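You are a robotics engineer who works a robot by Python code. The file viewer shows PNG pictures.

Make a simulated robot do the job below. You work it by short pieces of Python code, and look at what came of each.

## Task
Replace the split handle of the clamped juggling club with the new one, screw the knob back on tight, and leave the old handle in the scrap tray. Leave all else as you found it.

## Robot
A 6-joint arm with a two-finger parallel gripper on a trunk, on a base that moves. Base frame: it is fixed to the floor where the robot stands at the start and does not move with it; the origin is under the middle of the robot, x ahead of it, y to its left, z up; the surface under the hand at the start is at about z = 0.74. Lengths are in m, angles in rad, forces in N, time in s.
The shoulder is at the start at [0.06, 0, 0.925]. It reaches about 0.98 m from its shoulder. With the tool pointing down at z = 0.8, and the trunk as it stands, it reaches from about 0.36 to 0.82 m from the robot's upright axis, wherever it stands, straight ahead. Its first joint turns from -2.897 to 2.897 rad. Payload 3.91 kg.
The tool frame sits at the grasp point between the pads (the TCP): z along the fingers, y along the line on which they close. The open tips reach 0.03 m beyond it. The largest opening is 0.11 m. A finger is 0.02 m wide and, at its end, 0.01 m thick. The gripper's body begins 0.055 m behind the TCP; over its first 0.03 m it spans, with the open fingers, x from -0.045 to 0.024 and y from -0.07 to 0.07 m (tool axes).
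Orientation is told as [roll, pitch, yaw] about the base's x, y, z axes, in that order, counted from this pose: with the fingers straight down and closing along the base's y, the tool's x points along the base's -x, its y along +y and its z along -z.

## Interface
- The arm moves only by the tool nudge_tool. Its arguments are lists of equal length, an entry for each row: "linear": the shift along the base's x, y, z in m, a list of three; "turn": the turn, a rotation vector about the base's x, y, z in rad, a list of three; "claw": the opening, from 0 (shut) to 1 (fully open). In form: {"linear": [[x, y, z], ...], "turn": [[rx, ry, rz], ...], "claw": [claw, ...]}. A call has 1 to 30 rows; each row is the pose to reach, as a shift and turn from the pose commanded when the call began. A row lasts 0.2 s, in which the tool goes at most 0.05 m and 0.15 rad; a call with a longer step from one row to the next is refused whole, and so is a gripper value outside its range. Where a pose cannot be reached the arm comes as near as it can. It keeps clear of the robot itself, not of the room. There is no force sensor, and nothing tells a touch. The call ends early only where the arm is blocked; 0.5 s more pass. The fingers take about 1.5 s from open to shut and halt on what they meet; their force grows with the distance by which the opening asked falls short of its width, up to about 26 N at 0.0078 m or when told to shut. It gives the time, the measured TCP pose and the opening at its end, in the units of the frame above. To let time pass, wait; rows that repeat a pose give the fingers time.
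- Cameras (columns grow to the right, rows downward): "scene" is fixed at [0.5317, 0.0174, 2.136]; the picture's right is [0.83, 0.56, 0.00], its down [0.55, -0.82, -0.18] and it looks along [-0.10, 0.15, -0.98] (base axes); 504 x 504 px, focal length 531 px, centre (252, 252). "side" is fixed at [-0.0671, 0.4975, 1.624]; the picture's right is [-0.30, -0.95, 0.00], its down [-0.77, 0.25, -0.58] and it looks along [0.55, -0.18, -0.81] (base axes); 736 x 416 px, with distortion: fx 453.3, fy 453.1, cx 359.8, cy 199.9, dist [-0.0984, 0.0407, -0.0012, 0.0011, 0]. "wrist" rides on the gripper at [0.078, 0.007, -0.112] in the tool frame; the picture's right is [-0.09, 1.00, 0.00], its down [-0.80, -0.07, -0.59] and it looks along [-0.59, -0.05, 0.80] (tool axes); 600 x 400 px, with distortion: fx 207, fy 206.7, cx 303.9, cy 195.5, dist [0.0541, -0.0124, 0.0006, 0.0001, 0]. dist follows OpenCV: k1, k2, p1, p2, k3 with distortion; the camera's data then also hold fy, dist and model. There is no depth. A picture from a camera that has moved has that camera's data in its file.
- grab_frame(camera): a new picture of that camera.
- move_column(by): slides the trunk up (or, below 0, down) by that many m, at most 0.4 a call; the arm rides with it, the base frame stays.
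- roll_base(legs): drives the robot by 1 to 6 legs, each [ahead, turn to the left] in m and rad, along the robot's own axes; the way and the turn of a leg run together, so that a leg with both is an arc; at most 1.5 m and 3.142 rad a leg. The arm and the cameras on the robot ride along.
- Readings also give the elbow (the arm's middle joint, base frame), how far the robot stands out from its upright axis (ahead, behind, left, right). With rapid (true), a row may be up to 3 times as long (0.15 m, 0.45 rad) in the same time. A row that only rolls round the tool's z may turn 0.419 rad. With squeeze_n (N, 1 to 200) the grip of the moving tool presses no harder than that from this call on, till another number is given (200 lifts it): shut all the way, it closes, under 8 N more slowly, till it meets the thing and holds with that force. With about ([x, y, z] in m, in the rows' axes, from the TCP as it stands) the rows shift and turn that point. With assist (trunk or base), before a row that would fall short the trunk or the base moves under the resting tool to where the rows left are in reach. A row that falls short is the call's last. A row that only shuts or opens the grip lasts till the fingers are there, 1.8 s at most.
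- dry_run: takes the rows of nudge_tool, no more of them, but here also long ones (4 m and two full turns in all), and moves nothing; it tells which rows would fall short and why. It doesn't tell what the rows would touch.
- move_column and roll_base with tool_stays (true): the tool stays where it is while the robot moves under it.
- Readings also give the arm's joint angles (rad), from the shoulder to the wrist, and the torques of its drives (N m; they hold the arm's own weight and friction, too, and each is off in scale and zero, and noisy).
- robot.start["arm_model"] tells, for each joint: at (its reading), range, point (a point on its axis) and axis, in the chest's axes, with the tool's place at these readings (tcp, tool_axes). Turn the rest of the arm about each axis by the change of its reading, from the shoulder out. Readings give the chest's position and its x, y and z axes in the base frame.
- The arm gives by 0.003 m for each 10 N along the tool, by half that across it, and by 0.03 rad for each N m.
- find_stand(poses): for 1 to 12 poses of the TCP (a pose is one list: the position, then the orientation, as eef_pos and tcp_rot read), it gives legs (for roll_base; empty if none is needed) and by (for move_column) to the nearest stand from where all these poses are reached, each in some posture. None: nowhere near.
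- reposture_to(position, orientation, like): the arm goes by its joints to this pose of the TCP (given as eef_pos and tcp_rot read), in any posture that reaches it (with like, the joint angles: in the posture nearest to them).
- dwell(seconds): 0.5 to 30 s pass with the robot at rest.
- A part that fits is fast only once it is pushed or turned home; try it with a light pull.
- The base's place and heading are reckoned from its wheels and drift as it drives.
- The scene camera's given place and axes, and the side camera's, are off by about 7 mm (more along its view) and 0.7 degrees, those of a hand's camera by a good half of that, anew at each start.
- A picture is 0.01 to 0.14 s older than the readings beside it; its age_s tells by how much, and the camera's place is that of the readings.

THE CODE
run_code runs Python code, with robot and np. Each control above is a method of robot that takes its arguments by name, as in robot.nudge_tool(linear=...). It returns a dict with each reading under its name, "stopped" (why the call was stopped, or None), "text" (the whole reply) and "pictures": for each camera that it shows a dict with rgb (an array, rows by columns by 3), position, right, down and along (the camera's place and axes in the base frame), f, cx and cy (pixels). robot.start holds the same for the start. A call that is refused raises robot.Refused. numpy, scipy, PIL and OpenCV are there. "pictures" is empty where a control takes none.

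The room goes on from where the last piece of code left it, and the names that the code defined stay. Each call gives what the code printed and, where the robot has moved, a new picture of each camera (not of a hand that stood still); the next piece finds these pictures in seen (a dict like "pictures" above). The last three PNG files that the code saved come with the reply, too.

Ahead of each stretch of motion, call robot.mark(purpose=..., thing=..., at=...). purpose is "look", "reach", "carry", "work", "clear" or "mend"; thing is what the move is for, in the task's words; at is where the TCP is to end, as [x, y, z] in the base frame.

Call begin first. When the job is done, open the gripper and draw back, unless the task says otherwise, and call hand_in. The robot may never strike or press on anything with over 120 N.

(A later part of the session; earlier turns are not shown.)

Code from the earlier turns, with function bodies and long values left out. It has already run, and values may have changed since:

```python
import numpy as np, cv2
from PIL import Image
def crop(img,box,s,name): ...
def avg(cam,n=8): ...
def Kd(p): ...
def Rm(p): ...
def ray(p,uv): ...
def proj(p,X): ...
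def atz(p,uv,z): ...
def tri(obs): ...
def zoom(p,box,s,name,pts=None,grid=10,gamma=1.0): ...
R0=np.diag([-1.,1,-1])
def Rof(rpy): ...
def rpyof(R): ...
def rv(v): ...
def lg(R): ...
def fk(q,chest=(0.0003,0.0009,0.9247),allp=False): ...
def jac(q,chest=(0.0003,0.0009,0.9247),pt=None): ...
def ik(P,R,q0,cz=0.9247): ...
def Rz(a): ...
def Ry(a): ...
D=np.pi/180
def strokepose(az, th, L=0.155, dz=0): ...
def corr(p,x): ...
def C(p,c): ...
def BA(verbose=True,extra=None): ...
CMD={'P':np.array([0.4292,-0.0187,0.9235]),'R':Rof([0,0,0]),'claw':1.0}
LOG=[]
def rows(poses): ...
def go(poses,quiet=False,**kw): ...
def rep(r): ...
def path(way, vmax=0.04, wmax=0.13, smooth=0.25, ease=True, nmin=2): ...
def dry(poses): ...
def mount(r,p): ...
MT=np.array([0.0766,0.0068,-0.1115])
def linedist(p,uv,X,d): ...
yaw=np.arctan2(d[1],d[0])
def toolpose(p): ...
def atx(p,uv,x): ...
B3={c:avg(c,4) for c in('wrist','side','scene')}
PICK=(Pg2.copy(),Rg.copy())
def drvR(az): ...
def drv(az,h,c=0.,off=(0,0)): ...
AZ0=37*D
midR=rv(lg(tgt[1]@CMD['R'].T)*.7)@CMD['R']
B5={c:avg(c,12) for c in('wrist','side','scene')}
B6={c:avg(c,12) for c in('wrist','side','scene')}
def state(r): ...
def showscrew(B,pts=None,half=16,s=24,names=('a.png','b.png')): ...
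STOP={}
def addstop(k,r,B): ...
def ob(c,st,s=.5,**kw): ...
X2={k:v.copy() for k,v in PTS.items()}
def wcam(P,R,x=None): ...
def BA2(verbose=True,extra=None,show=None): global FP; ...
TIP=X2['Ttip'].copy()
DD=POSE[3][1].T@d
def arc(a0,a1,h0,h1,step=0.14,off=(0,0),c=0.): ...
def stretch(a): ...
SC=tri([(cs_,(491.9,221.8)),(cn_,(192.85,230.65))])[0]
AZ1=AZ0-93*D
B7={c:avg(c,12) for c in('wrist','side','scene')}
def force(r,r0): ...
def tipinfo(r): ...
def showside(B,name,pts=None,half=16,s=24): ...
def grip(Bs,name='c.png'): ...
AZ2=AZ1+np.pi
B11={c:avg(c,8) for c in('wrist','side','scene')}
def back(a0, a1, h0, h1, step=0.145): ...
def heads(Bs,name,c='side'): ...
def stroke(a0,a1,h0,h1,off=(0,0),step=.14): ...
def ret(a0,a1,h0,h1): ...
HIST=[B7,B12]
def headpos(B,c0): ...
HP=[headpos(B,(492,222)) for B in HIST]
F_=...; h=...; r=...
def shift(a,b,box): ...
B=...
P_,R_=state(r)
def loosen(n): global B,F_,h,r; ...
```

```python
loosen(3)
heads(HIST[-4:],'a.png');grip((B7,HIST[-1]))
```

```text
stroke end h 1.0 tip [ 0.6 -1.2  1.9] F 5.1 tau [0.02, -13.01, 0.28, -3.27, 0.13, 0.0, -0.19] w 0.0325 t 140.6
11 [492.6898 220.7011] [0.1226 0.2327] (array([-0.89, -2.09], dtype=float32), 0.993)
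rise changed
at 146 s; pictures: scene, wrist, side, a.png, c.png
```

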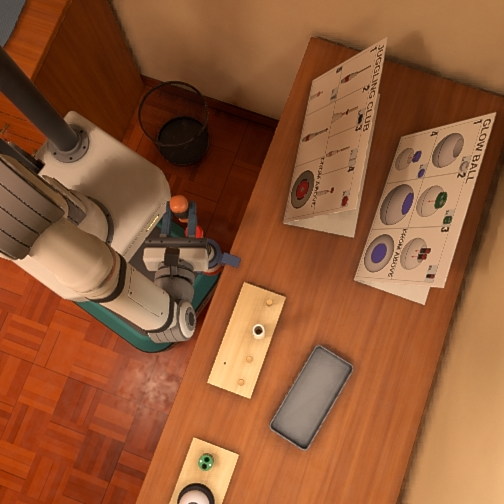

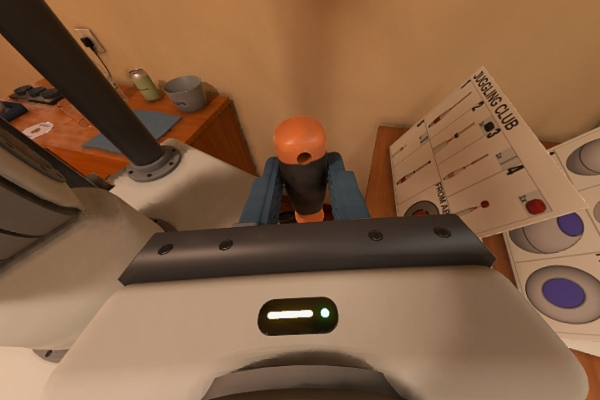

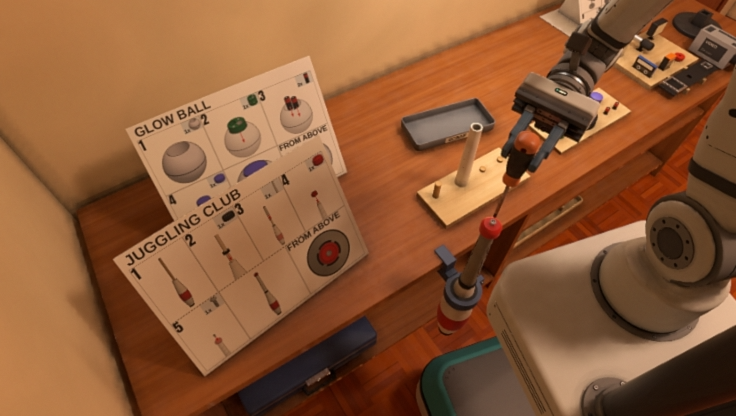

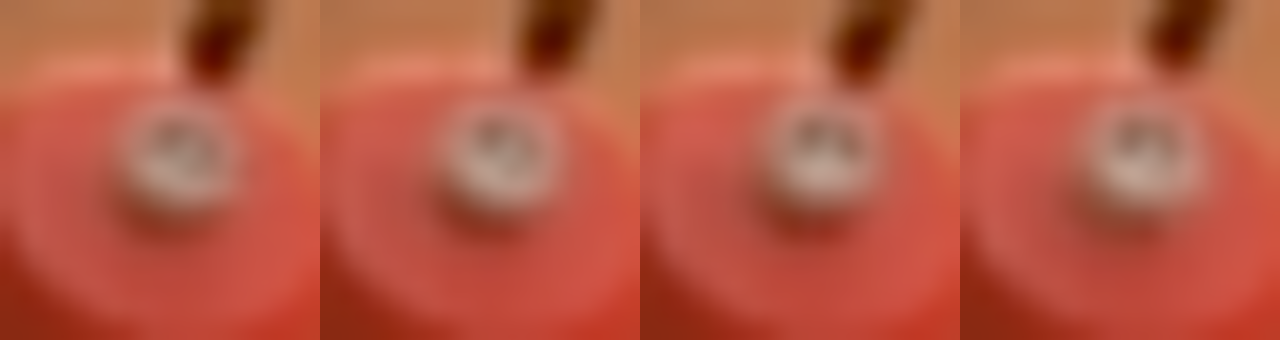

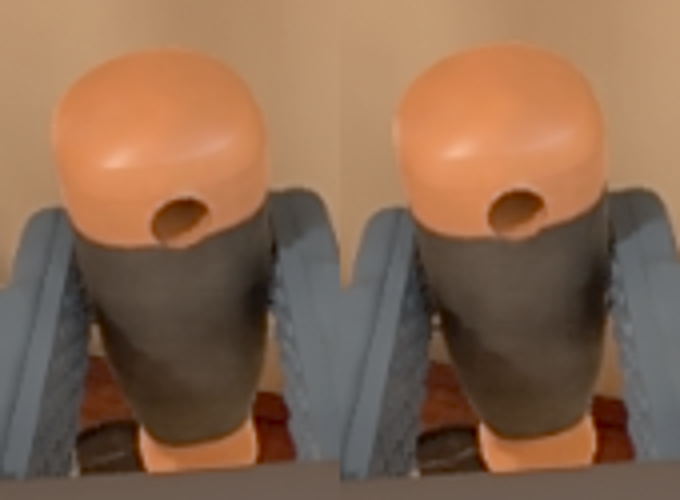

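```python
r,F_,tp=stroke(AZ1,AZ2,h,h+.0003);h+=.0003
Bx={c:avg(c,8) for c in('wrist','side','scene')}
# lift out and swing back as far as the middle, which is on the way to the table
r=go([drv(AZ2,h+.004),drv(AZ2,h+.009)]+arc(AZ2,AZ0,h+.011,h+.018,.145))
B={c:avg(c,12) for c in('wrist','side','scene')};HIST.append(B);HP.append(headpos(B,HP[-1]));print(HP[-3:])
heads(HIST[-4:],'a.png');heads((B5,B11,Bx,B),'b.png','scene')
```

```text
stroke end h 1.3 tip [ 0.2 -1.   2.4] F 5.1 tau [0.11, -12.41, 0.17, -3.46, -0.06, 0.0, -0.15] w 0.0325 t 152.2
t 155.5 pos [0.2714, 0.1576, 1.1642] err mm [-0.9 -0.7 -1. ] rot err [-0.0041  0.0021  0.0035] w 0.0325 
  q [-0.642, 0.492, 0.0, 2.056, -0.007, 1.883, -0.005] tau [0.74, -19.41, 0.31, -5.09, 0.05, 1.14, -0.14] chest [0.0008, -0.0003, 1.1732]
[array([492.5672, 220.4684]), array([492.6898, 220.7011]), array([492.5701, 220.6223])]
at 156 s; pictures: scene, wrist, side, a.png, b.png
```

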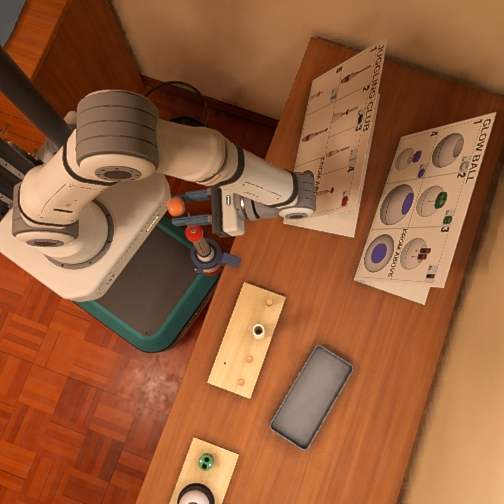

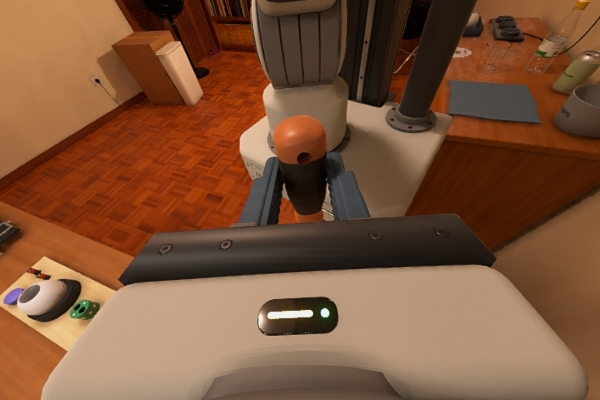

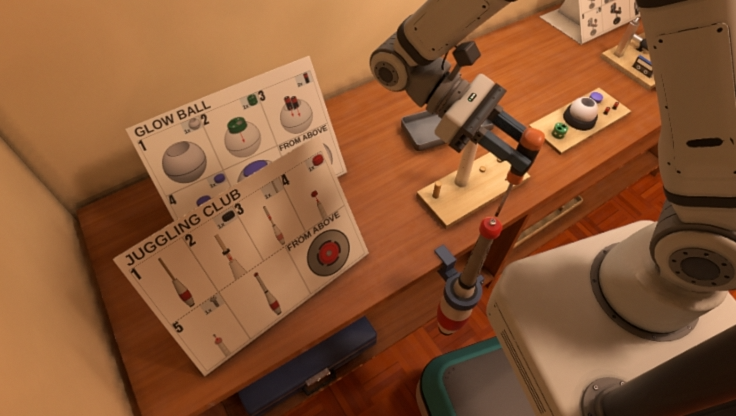

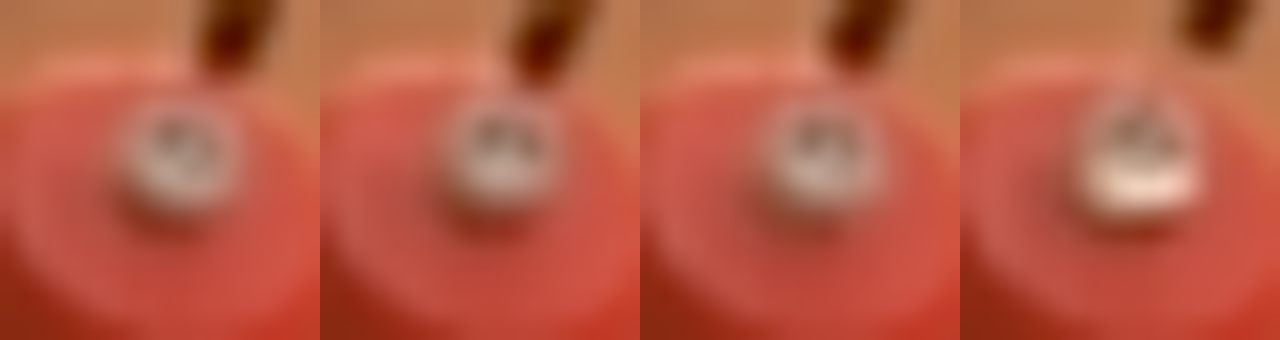

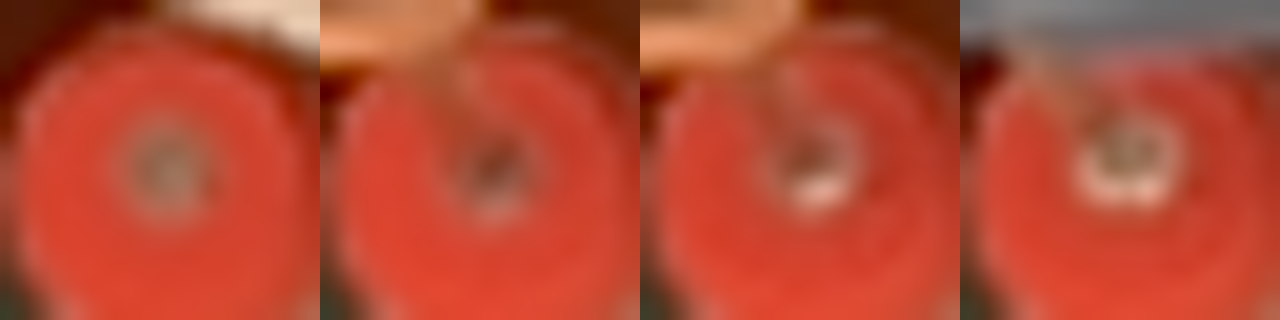

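```python
def alpha(B):
    im=B['side']['rgb'].astype(float);e=im[...,0]-1.42*(im[...,1]*.6+im[...,2]*.4)-0
    return e
tl=[]
for i,Bq in enumerate([B6,B5]+HIST):
    e=alpha(Bq)[214:230,485:500];e0=np.median(e[6:12,[1,2,13]])
    a=np.clip(1-e/e0-.35,0,.5);vv,uu=np.mgrid[214:230,485:500]
    c=np.array([492.3,221.5])
    for it in range(6):
        w=a*(np.hypot(uu-c[0],(vv-c[1])*1.1)<3.9);c=np.array([(w*uu).sum(),(w*vv).sum()])/w.sum()
    print(i-2,c.round(2),w.sum().round(1),e0.round(0));tl.append(cv2.resize(np.clip(e/e0*200,0,255).astype(np.uint8),None,fx=16,fy=16,interpolation=cv2.INTER_CUBIC))
Image.fromarray(np.vstack([np.hstack(tl[i:i+5]) for i in(0,5,10)])).save('a.png')
print(shift(B6['wrist']['rgb'],B['wrist']['rgb'],(288,148,320,174)))
for c,rr in LOG[8:]: print(rr['time'],rr['chest position'],rr['robot x, y, heading'],rr['trunk travel left (down, up)'],rr['chest axes'][2])
```

```text
-2 [491.91 222.91] 10.0 117.0
-1 [492.01 223.04] 8.9 116.0
0 [491.96 222.72] 10.5 111.0
1 [492.   222.54] 11.7 109.0
2 [492.09 222.13] 10.0 111.0
3 [492.1  222.14] 10.1 109.0
4 [492.26 221.93] 9.8 111.0
5 [492.37 221.7 ] 10.3 110.0
6 [492.33 221.7 ] 10.6 110.0
7 [492.5  221.53] 10.6 107.0
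8 [492.47 221.54] 9.1 104.0
9 [492.53 221.52] 9.7 103.0
10 [492.55 221.23] 10.0 105.0
11 [492.57 221.56] 10.2 107.0
12 [492.38 221.64] 11.2 99.0
(array([-0.88, -2.33], dtype=float32), 0.977)
21.5 [-0.0, 0.0012, 1.172] [0.0013, 0.0004, 0.002] [-0.6, 0.01] [0.0, 0.0001, 1.0]
24.7 [-0.0003, 0.0012, 1.172] [0.0013, 0.0004, 0.002] [-0.6, 0.01] [-0.0003, 0.0001, 1.0]
30.3 [0.0001, 0.0012, 1.172] [0.0013, 0.0004, 0.002] [-0.6, 0.01] [0.0001, 0.0001, 1.0]
36.3 [-0.0, 0.001, 1.172] [0.0013, 0.0004, 0.002] [-0.6, 0.01] [0.0, -0.0001, 1.0]
41.9 [0.0003, 0.0011, 1.172] [0.0013, 0.0004, 0.002] [-0.6, 0.01] [0.0003, 0.0, 1.0]
47.9 [-0.0, 0.0008, 1.172] [0.0013, 0.0004, 0.002] [-0.6, 0.01] [0.0, -0.0003, 1.0]
53.6 [0.0002, 0.0012, 1.172] [0.0013, 0.0004, 0.002] [-0.6, 0.01] [0.0002, 0.0001, 1.0]
59.5 [-0.0001, 0.001, 1.172] [0.0013, 0.0004, 0.002] [-0.6, 0.01] [-0.0002, -0.0001, 1.0]
65.2 [0.0001, 0.0011, 1.172] [0.0013, 0.0004, 0.002] [-0.6, 0.01] [0.0001, 0.0, 1.0]
71.1 [-0.0004, 0.0009, 1.172] [0.0013, 0.0004, 0.002] [-0.6, 0.01] [-0.0004, -0.0002, 1.0]
76.8 [-0.0, 0.0012, 1.172] [0.0013, 0.0004, 0.002] [-0.6, 0.01] [-0.0001, 0.0001, 1.0]
82.8 [-0.0001, 0.0011, 1.172] [0.0013, 0.0004, 0.002] [-0.6, 0.01] [-0.0001, 0.0, 1.0]
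88.3 [-0.0, 0.0011, 1.172] [0.0013, 0.0004, 0.002] [-0.6, 0.01] [0.0, 0.0, 1.0]
94.1 [-0.0009, 0.0004, 1.1726] [0.0013, 0.0004, 0.002] [-0.6, 0.01] [-0.0006, 0.0, 1.0]
99.8 [0.0006, -0.0004, 1.1732] [0.0013, 0.0004, 0.002] [-0.6, 0.01] [0.0001, 0.0002, 1.0]
105.8 [0.0003, -0.0005, 1.1732] [0.0013, 0.0004, 0.002] [-0.6, 0.01] [-0.0002, 0.0, 1.0]
111.4 [0.0007, -0.0004, 1.1732] [0.0013, 0.0004, 0.002] [-0.6, 0.01] [0.0002, 0.0001, 1.0]
117.4 [0.0006, -0.0006, 1.1732] [0.0013, 0.0004, 0.002] [-0.6, 0.01] [0.0001, -0.0001, 1.0]
123.0 [0.0004, -0.0004, 1.1732] [0.0013, 0.0004, 0.002] [-0.6, 0.01] [-0.0001, 0.0001, 1.0]
129.1 [0.0004, -0.0004, 1.1732] [0.0013, 0.0004, 0.002] [-0.6, 0.01] [-0.0001, 0.0001, 1.0]
134.7 [0.0003, -0.0006, 1.1732] [0.0013, 0.0004, 0.002] [-0.6, 0.01] [-0.0002, -0.0001, 1.0]
140.6 [0.0001, -0.0009, 1.1732] [0.0013, 0.0004, 0.002] [-0.6, 0.01] [-0.0004, -0.0004, 1.0]
146.2 [0.0004, -0.0006, 1.1732] [0.0013, 0.0004, 0.002] [-0.6, 0.01] [-0.0001, 0.0, 1.0]
152.2 [0.0003, -0.0005, 1.1732] [0.0013, 0.0004, 0.002] [-0.6, 0.01] [-0.0002, 0.0, 1.0]
155.5 [0.0008, -0.0003, 1.1732] [0.0013, 0.0004, 0.002] [-0.6, 0.01] [0.0003, 0.0002, 1.0]
at 156 s; pictures: a.png
```

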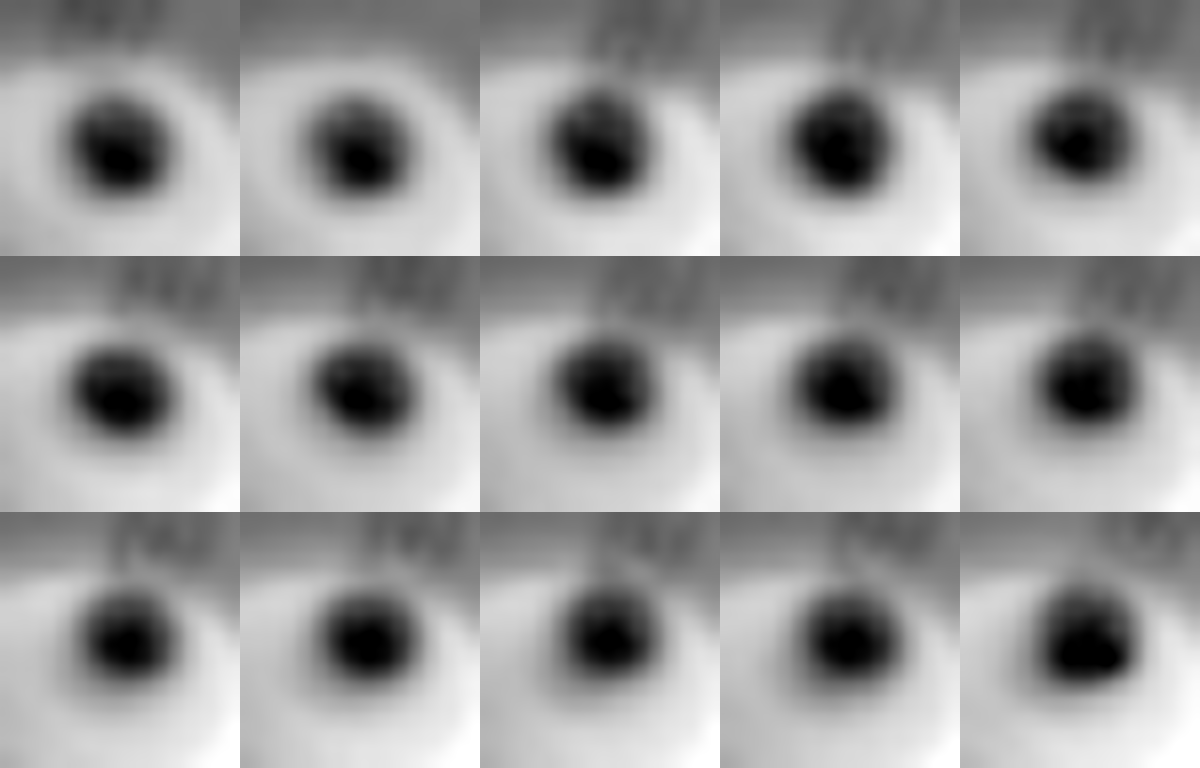

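```python
tl=[]
for Bq in HIST+[B6,B5]:
    g=Bq['side']['rgb'][215:228,486:499].astype(float)@[.3,.59,.11]
    t=cv2.resize(np.clip((g-65)*3.2,0,255).astype(np.uint8),None,fx=20,fy=20,interpolation=cv2.INTER_LANCZOS4)
    t=np.dstack([t]*3);t[::40,:6]=(0,255,0);t[130,::8]=(255,0,0);t[::8,130]=(255,0,0);tl.append(t)
Image.fromarray(np.vstack([np.hstack(tl[i:i+5]) for i in(0,5,10)])).save('a.png')
CH=np.array([0,.0011,1.172])
for c,rr in LOG[9:]:
    P1,R1=fk(rr['joint angles'],CH);P2,R2=np.array(rr['eef_pos']),Rof(rr['tcp_rot'])
    print(rr['time'],'cmd',round((c['P']+c['R']@TIP-SC)[2]*1000,1),'fk',((P1+R1@TIP-SC)*1000).round(1),'eef',((P2+R2@TIP-SC)*1000).round(1),'t6',rr['joint torques'][5])
print('trunk in side',shift(B6['side']['rgb'],B['side']['rgb'],(580,240,680,340)),'scene',shift(B6['scene']['rgb'],B['scene']['rgb'],(60,230,170,310)))
print('gripper rise',shift(B11['scene']['rgb'],Bx['scene']['rgb'],(165,150,200,225)))
zoom(np.hstack([B11['side']['rgb'][100:300,440:620],Bx['side']['rgb'][100:300,440:620]]),(0,0,360,200),4,'b.png',grid=0,gamma=.7)
```

```text
24.7 cmd -4.5 fk [ 0.8 -0.4 -4.2] eef [ 0.7 -1.5 -3.9] t6 0.0
30.3 cmd 7.0 fk [-0.7 -0.3  6.1] eef [ 0.2 -0.3  6.1] t6 1.07
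36.3 cmd -4.2 fk [ 0.4  0.3 -3.4] eef [ 0.3  0.5 -2.5] t6 0.02
41.9 cmd 9.0 fk [ 0.2 -0.   8.1] eef [ 0.3 -1.6  8.7] t6 1.15
47.9 cmd -3.7 fk [ 0.8  0.6 -3.2] eef [-0.2 -1.6 -3.1] t6 -0.03
53.6 cmd 9.3 fk [ 0.3 -1.   8.5] eef [-0.3 -1.4  9.5] t6 1.08
59.5 cmd -3.3 fk [ 0.4  0.7 -2.3] eef [-0.3 -1.1 -1.9] t6 0.03
65.2 cmd 9.7 fk [ 0.6 -0.8  9.7] eef [-0.1 -2.5 10.5] t6 1.08
71.1 cmd -2.9 fk [ 0.6  0.4 -2. ] eef [-0.  -0.3 -1.2] t6 -0.74
76.8 cmd 10.1 fk [-0.5  0.1  9.1] eef [ 0.3 -1.3  9.9] t6 1.23
82.8 cmd -2.0 fk [ 0.4 -0.2 -1.3] eef [-0.4 -2.4 -0.4] t6 -0.12
88.3 cmd 11.0 fk [-0.4 -0.6 10.4] eef [-1.  -2.7 10.7] t6 1.08
94.1 cmd -1.4 fk [ 0.7  0.4 -1. ] eef [0.2 0.4 0.5] t6 -0.05
99.8 cmd 11.6 fk [-0.7 -0.5 10.5] eef [-1.8 -1.6 12. ] t6 1.11
105.8 cmd -0.8 fk [ 0.3 -0.6 -0.2] eef [ 0.7 -1.6 -0.2] t6 -0.1
111.4 cmd 12.2 fk [ 0.4  0.4 11.7] eef [ 0.5 -1.7 10.7] t6 1.21
117.4 cmd -0.3 fk [0.5 0.6 0.6] eef [-0.1 -1.2  1.1] t6 -0.17
123.0 cmd 12.7 fk [-0.4 -1.1 12.1] eef [ 1.7 -1.9 11.4] t6 1.07
129.1 cmd 0.3 fk [0.4 0.3 1. ] eef [-0.7 -2.   1. ] t6 -0.29
134.7 cmd 13.3 fk [-0.6  0.5 12.7] eef [-1.2 -0.1 12.7] t6 1.09
140.6 cmd 1.0 fk [0.5 0.8 1. ] eef [ 0.7 -1.3  1.6] t6 0.0
146.2 cmd 14.0 fk [ 0.2 -0.1 13.9] eef [ 0.1 -1.7 14.9] t6 1.21
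152.2 cmd 1.3 fk [0.6 0.2 1.7] eef [-0.4 -0.6  2. ] t6 0.0
155.5 cmd 19.3 fk [-0.5 -1.  18.6] eef [-1.2 -1.4 18.4] t6 1.14
trunk in side (array([0.06, 0.03], dtype=float32), 0.999) scene (array([-0.02,  0.02], dtype=float32), 1.0)
gripper rise (array([-0.08, -0.62], dtype=float32), 0.957)
at 156 s; pictures: a.png, b.png
```

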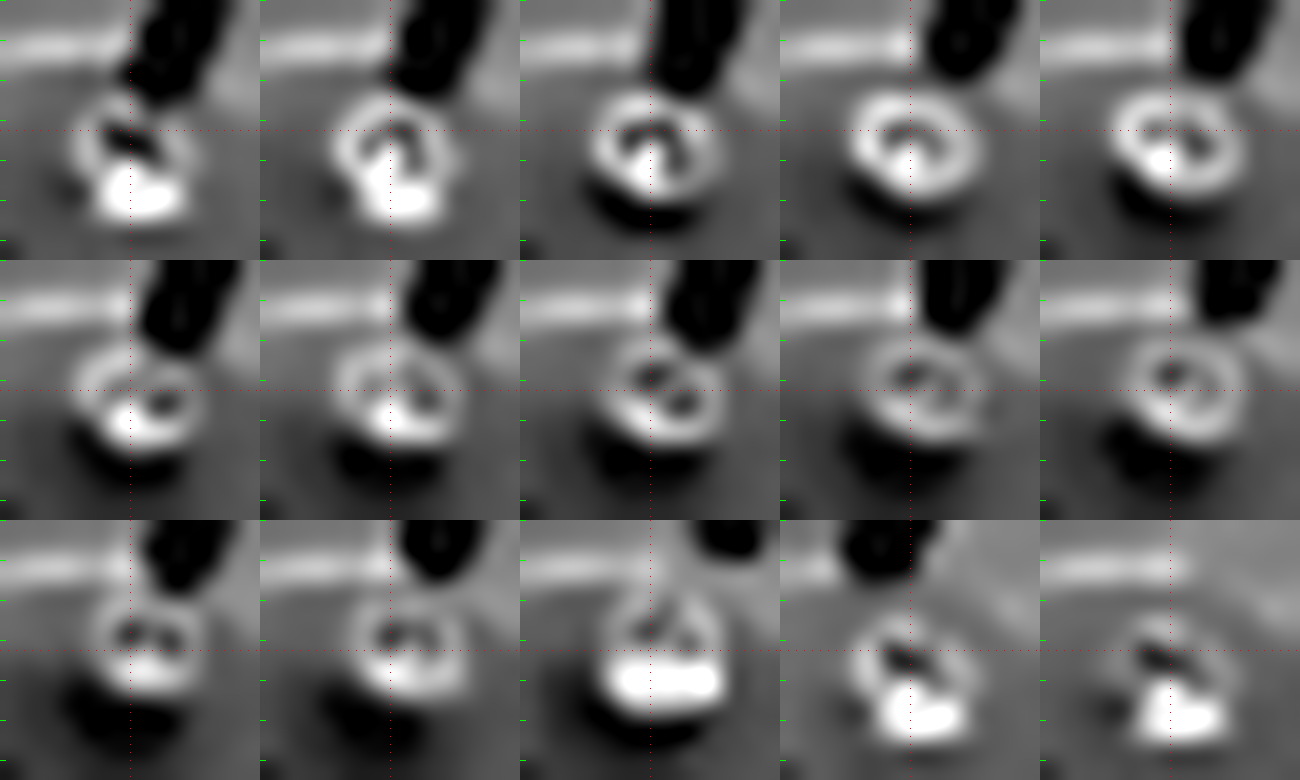

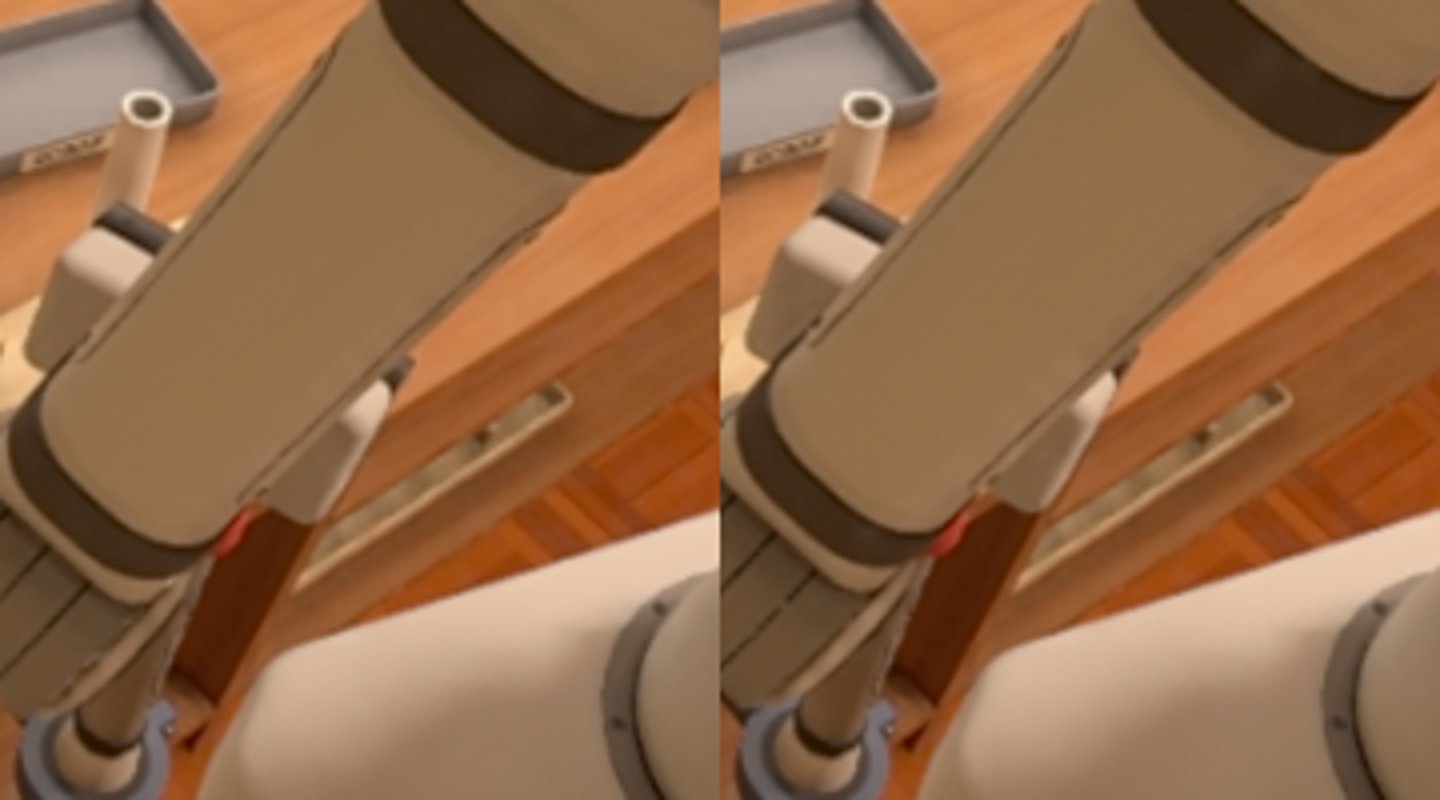

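```python
Pd=PICK[0]+np.array([-0.0003,0,0.0030]);Rd=PICK[1]
robot.mark(purpose='carry',thing='screwdriver back to the table',at=list(map(float,Pd)))
up=Pd+[0.02,0.004,.347]
r=go(path([drv(AZ0,.033),(np.array([0.35,0.175,1.18]),midR,0),(up,Rd,0)]))
r=robot.move_column(by=-0.25);CMD['P']=CMD['P']-[0,0,.25];rep(r)
B13={c:avg(c,8) for c in('wrist','side','scene')};r13=r;print(addstop(13,r,B13))
P_,R_=STOP[13];tp=P_+R_@TIP
ims=[]
for c in('side','scene'):
    u=proj(C(B13[c],c),np.array([tp,P_+R_@X2['Tdark']]));print(u);zoom(B13[c],(int(u[0,0])-15,int(u[0,1])-15,int(u[0,0])+15,int(u[0,1])+15),20,'a.png',gamma=.7,pts=u,grid=5);ims.append(np.array(Image.open('a.png')))
Image.fromarray(np.hstack(ims)).save('a.png')
```

```text
t 159.0 pos [0.4448, 0.1872, 1.1187] err mm [ 0.  -0.6 -0.1] rot err [-0.0031  0.0037  0.0006] w 0.0325 
  q [-0.473, 0.166, 0.0, 2.211, -0.077, 0.564, 0.258] tau [0.7, -14.12, 0.22, -7.72, -0.01, -0.31, -0.16] chest [0.0007, -0.0003, 1.1732]
t 162.5 pos [0.4445, 0.1867, 0.8704] err mm [-0.3 -1.1  1.6] rot err [ 0.001  -0.0034  0.001 ] w 0.0325 
  q [-0.471, 0.169, 0.0, 2.22, -0.075, 0.546, 0.255] tau [0.25, -13.94, 0.23, -7.5, -0.08, -0.36, -0.09] chest [0.0, 0.0001, 0.9252]
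(array([[-0.1165, -0.0441, -0.5425],
       [ 0.0194, -0.2266,  1.1757],
       [ 0.1593,  0.3877, -0.7779]]), array([[ 0.4649,  0.3646,  0.0493],
       [-0.8263, -1.5021, -1.3845],
       [ 0.413 ,  1.5196,  1.8594]]))
[[379.1649 144.9253]
 [382.3064 148.1996]]
[[334.9381 293.8691]
 [329.7961 291.9381]]
at 163 s; pictures: scene, wrist, side, a.png
```

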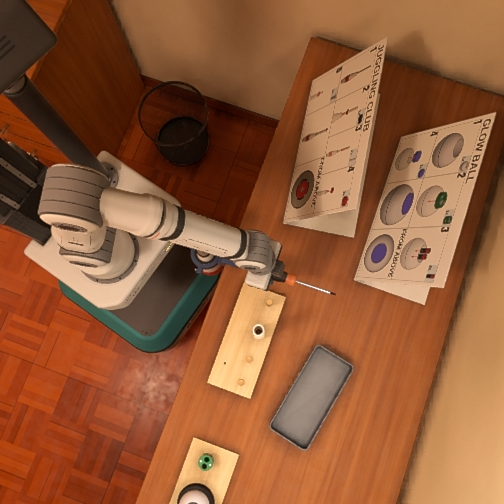

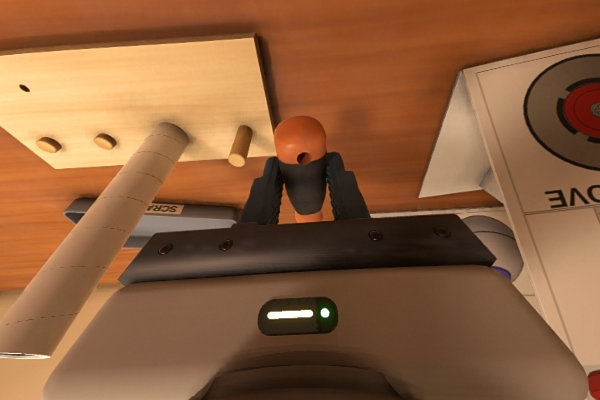

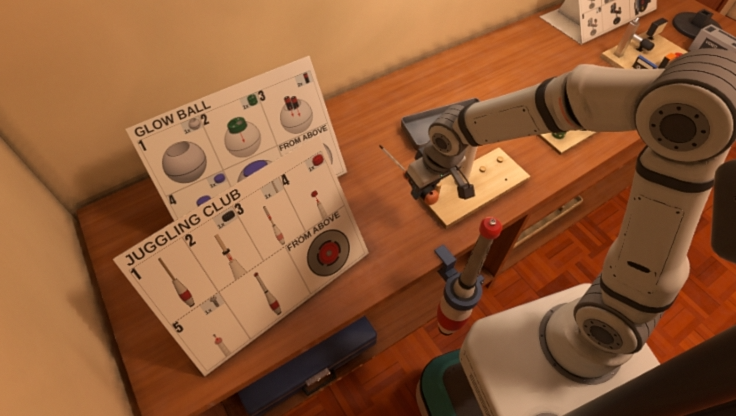

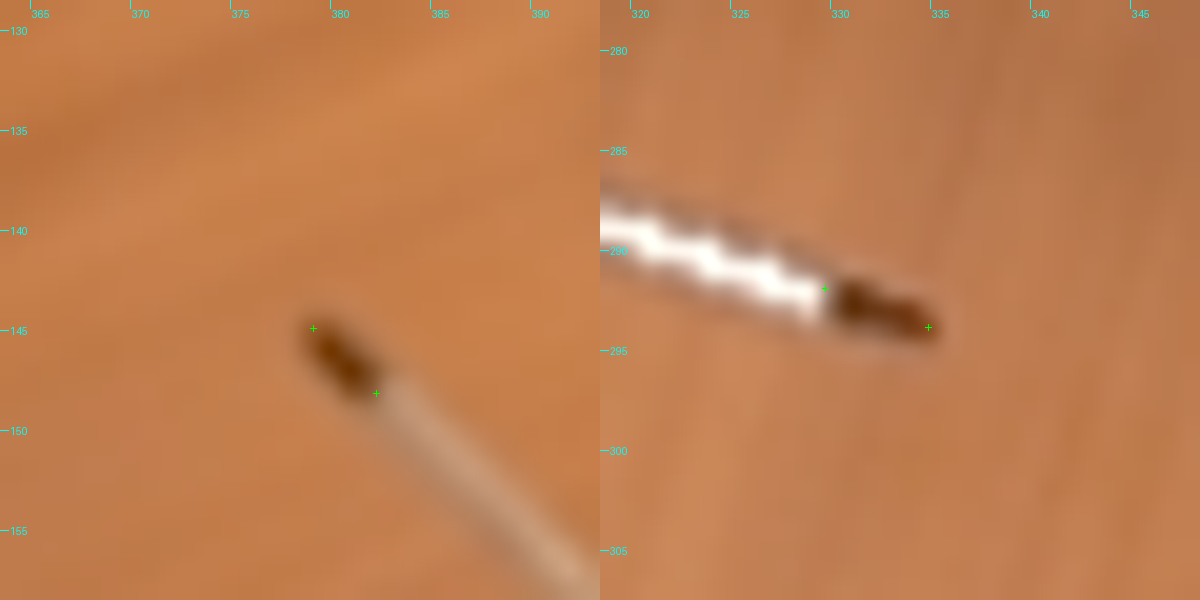

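```python
Pd=PICK[0]+np.array([-0.0003,0,0.0042])
r=go(path([(Pd+[0,0,.02],Rd,0),(Pd,Rd,0)],vmax=.03))
robot.mark(purpose='clear',thing='screwdriver',at=list(map(float,Pd+[0,0,.05])))
r=go([(Pd,Rd,.39)])
B14={c:avg(c,6) for c in('wrist','side','scene')};r14=r
Rk=Rz(yaw)@R0
Pk0=np.array([SC[0],SC[1],1.030])
robot.mark(purpose='reach',thing='knob',at=[float(SC[0]),float(SC[1]),0.985])
pp=path([(Pd+[0,0,.035],Rd,.39),(Pd+[.015,0,.15],Rz(yaw)@Ry(-8*D)@R0,.5),(np.array([.385,.175,1.02]),Rk,.55),(np.array([.30,.16,1.04]),Rk,.55),(Pk0,Rk,.55)])
q=np.array(r['joint angles'])
for P,R,c in pp:
    q,e,m=ik(P,R,q);print(P,P+R@MT,q.round(2),round(m,2))
dry(pp)
grip((B3,B13,B14))
```

```text
t 164.1 pos [0.4247, 0.1829, 0.7742] err mm [-0.1 -0.9  1.2] rot err [ 0.0038 -0.0026  0.0006] w 0.0325 
  q [-0.485, 0.342, 0.0, 2.347, -0.173, 0.248, 0.374] tau [-0.12, -14.19, 0.22, -4.91, -0.03, -0.38, -0.12] chest [-0.0003, 0.0, 0.9253]
t 164.9 pos [0.4247, 0.1826, 0.7727] err mm [-0.1 -1.2 -0.3] rot err [ 0.0038 -0.0026  0.0006] w 0.0427 
  q [-0.485, 0.344, 0.0, 2.349, -0.178, 0.243, 0.38] tau [0.41, -16.35, 0.23, -5.61, 0.04, -0.19, -0.17] chest [0.0, 0.0001, 0.9251]
[0.4248 0.1838 0.7865] [0.3285 0.1638 0.8797] [-0.49  0.31  0.    2.34 -0.15  0.29  0.35] 0.23
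[0.4269 0.1838 0.8153] [0.3315 0.164  0.9094] [-0.48  0.25  0.    2.31 -0.11  0.39  0.31] 0.26
[0.4307 0.1838 0.8536] [0.3369 0.1645 0.9494] [-0.48  0.18  0.    2.26 -0.07  0.53  0.26] 0.31
[0.4346 0.1836 0.8916] [0.3431 0.165  0.9897] [-0.47  0.13  0.    2.19 -0.05  0.67  0.23] 0.38
[0.4306 0.1825 0.928 ] [0.3423 0.1647 1.0291] [-0.47  0.07  0.    2.13 -0.03  0.81  0.22] 0.43
[0.4175 0.1802 0.9625] [0.3333 0.1636 1.0673] [-0.47  0.02  0.    2.09 -0.02  0.95  0.21] 0.48
[0.3974 0.1769 0.9944] [0.3178 0.1616 1.1029] [-0.49 -0.04  0.    2.06 -0.01  1.08  0.22] 0.51
[0.371  0.1725 1.0175] [0.2944 0.158  1.1283] [-0.51 -0.1   0.    2.06 -0.    1.18  0.23] 0.51
[0.3376 0.1666 1.0311] [0.262  0.1525 1.1426] [-0.54 -0.19  0.    2.1   0.    1.23  0.26] 0.46
[0.3008 0.1596 1.0344] [0.2252 0.1454 1.1459] [-0.58 -0.28  0.    2.17  0.    1.25  0.31] 0.39
[0.2733 0.1539 1.0332] [0.1977 0.1397 1.1447] [-0.62 -0.35  0.    2.23  0.    1.27  0.35] 0.34
[0.2606 0.151  1.03  ] [0.185  0.1368 1.1415] [-0.64 -0.38  0.    2.26  0.    1.27  0.37] 0.31
every row is in reach
at 165 s; pictures: scene, wrist, side, c.png
```

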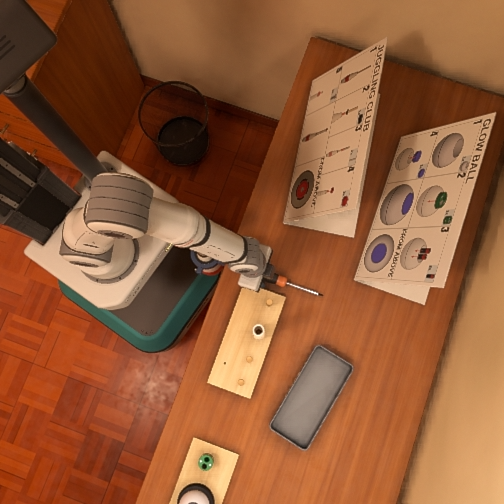

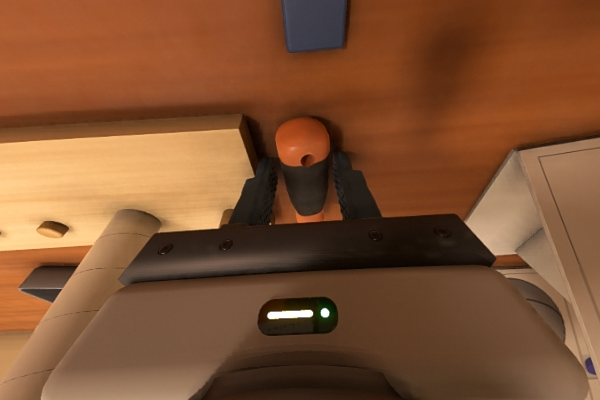

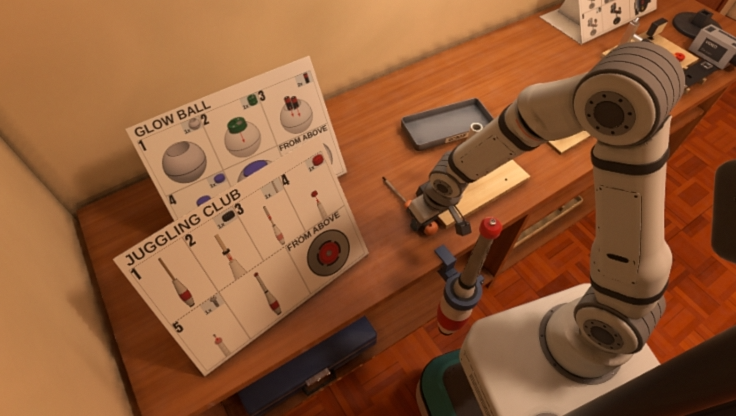

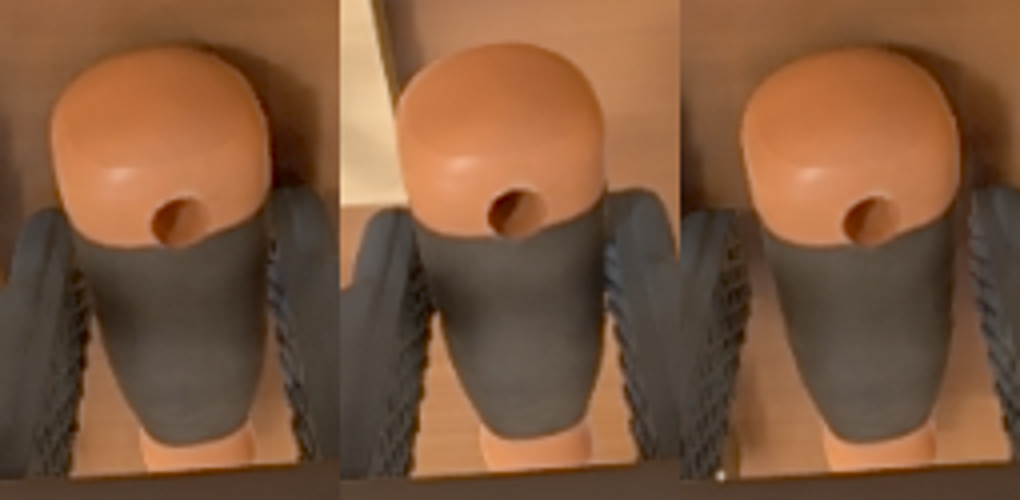

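```python
r=go(pp)
B15={c:avg(c,10) for c in('wrist','side','scene')};r15=r;print(addstop(15,r,B15))
cw=wcam(*STOP[15])
def circ(c,rad,n=36): return np.array([[c[0]+rad*np.cos(a),c[1]+rad*np.sin(a),c[2]] for a in np.linspace(0,2*np.pi,n,endpoint=False)])
zoom(B15['wrist'],(250,40,360,180),8,'a.png',gamma=.7,pts=proj(cw,np.array([SC,SC+[0,0,.0055]])))
```

```text
t 167.8 pos [0.2601, 0.1491, 1.0292] err mm [-0.5 -1.9 -0.8] rot err [-0.001  -0.0003  0.001 ] w 0.0607 
  q [-0.641, -0.382, 0.0, 2.264, 0.0, 1.262, 0.365] tau [0.79, -1.97, 0.23, -9.05, 0.06, -0.02, -0.14] chest [0.0, 0.0002, 0.9251]
(array([[-0.1392, -0.0317, -0.8055],
       [ 0.2169, -0.1859,  0.126 ],
       [-0.0808,  0.311 ,  1.1124]]), array([[-0.4756,  1.1102, -0.1611],
       [-0.0078, -0.9147, -1.3344],
       [ 0.7719, -0.4957,  2.1259]]))
at 168 s; pictures: scene, wrist, side, a.png
```

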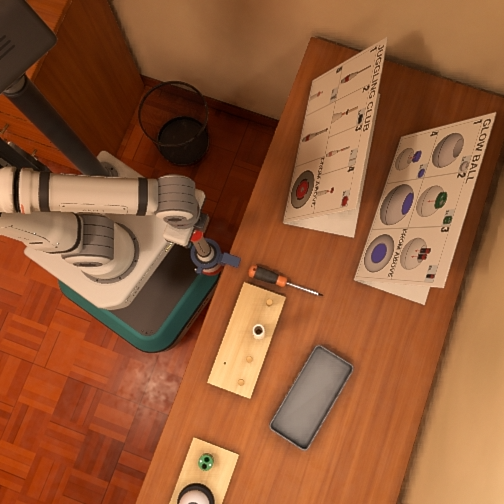

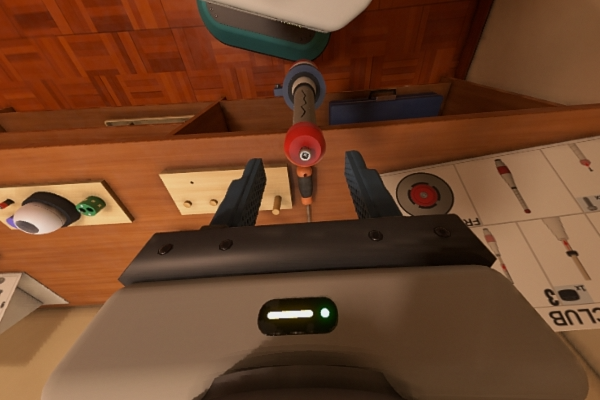

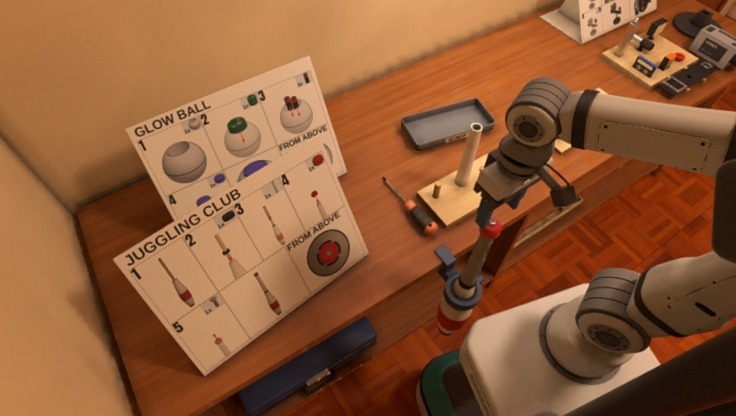

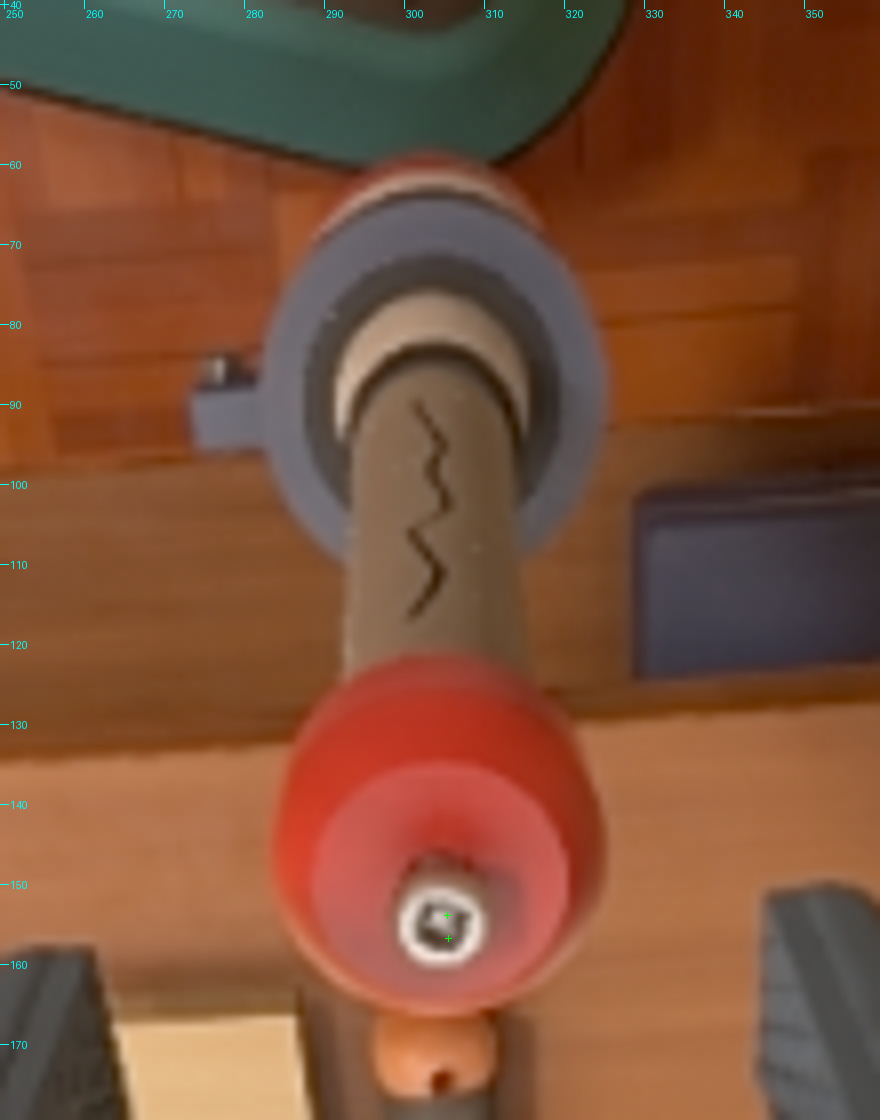

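```python
zoom(B15['wrist'],(150,155,330,230),7,'a.png',gamma=.8,pts=proj(cw,np.array([X2[k] for k in('A','B','C','D','hole','peg1','peg3','peg4','tip','dark','dhole')])))
zoom(B15['wrist'],(278,115,332,172),18,'b.png',gamma=.7,grid=5)
zoom(B13['side'],(450,208,510,300),12,'c.png',gamma=.6,grid=5)
```

```text
at 168 s; pictures: a.png, b.png, c.png
```

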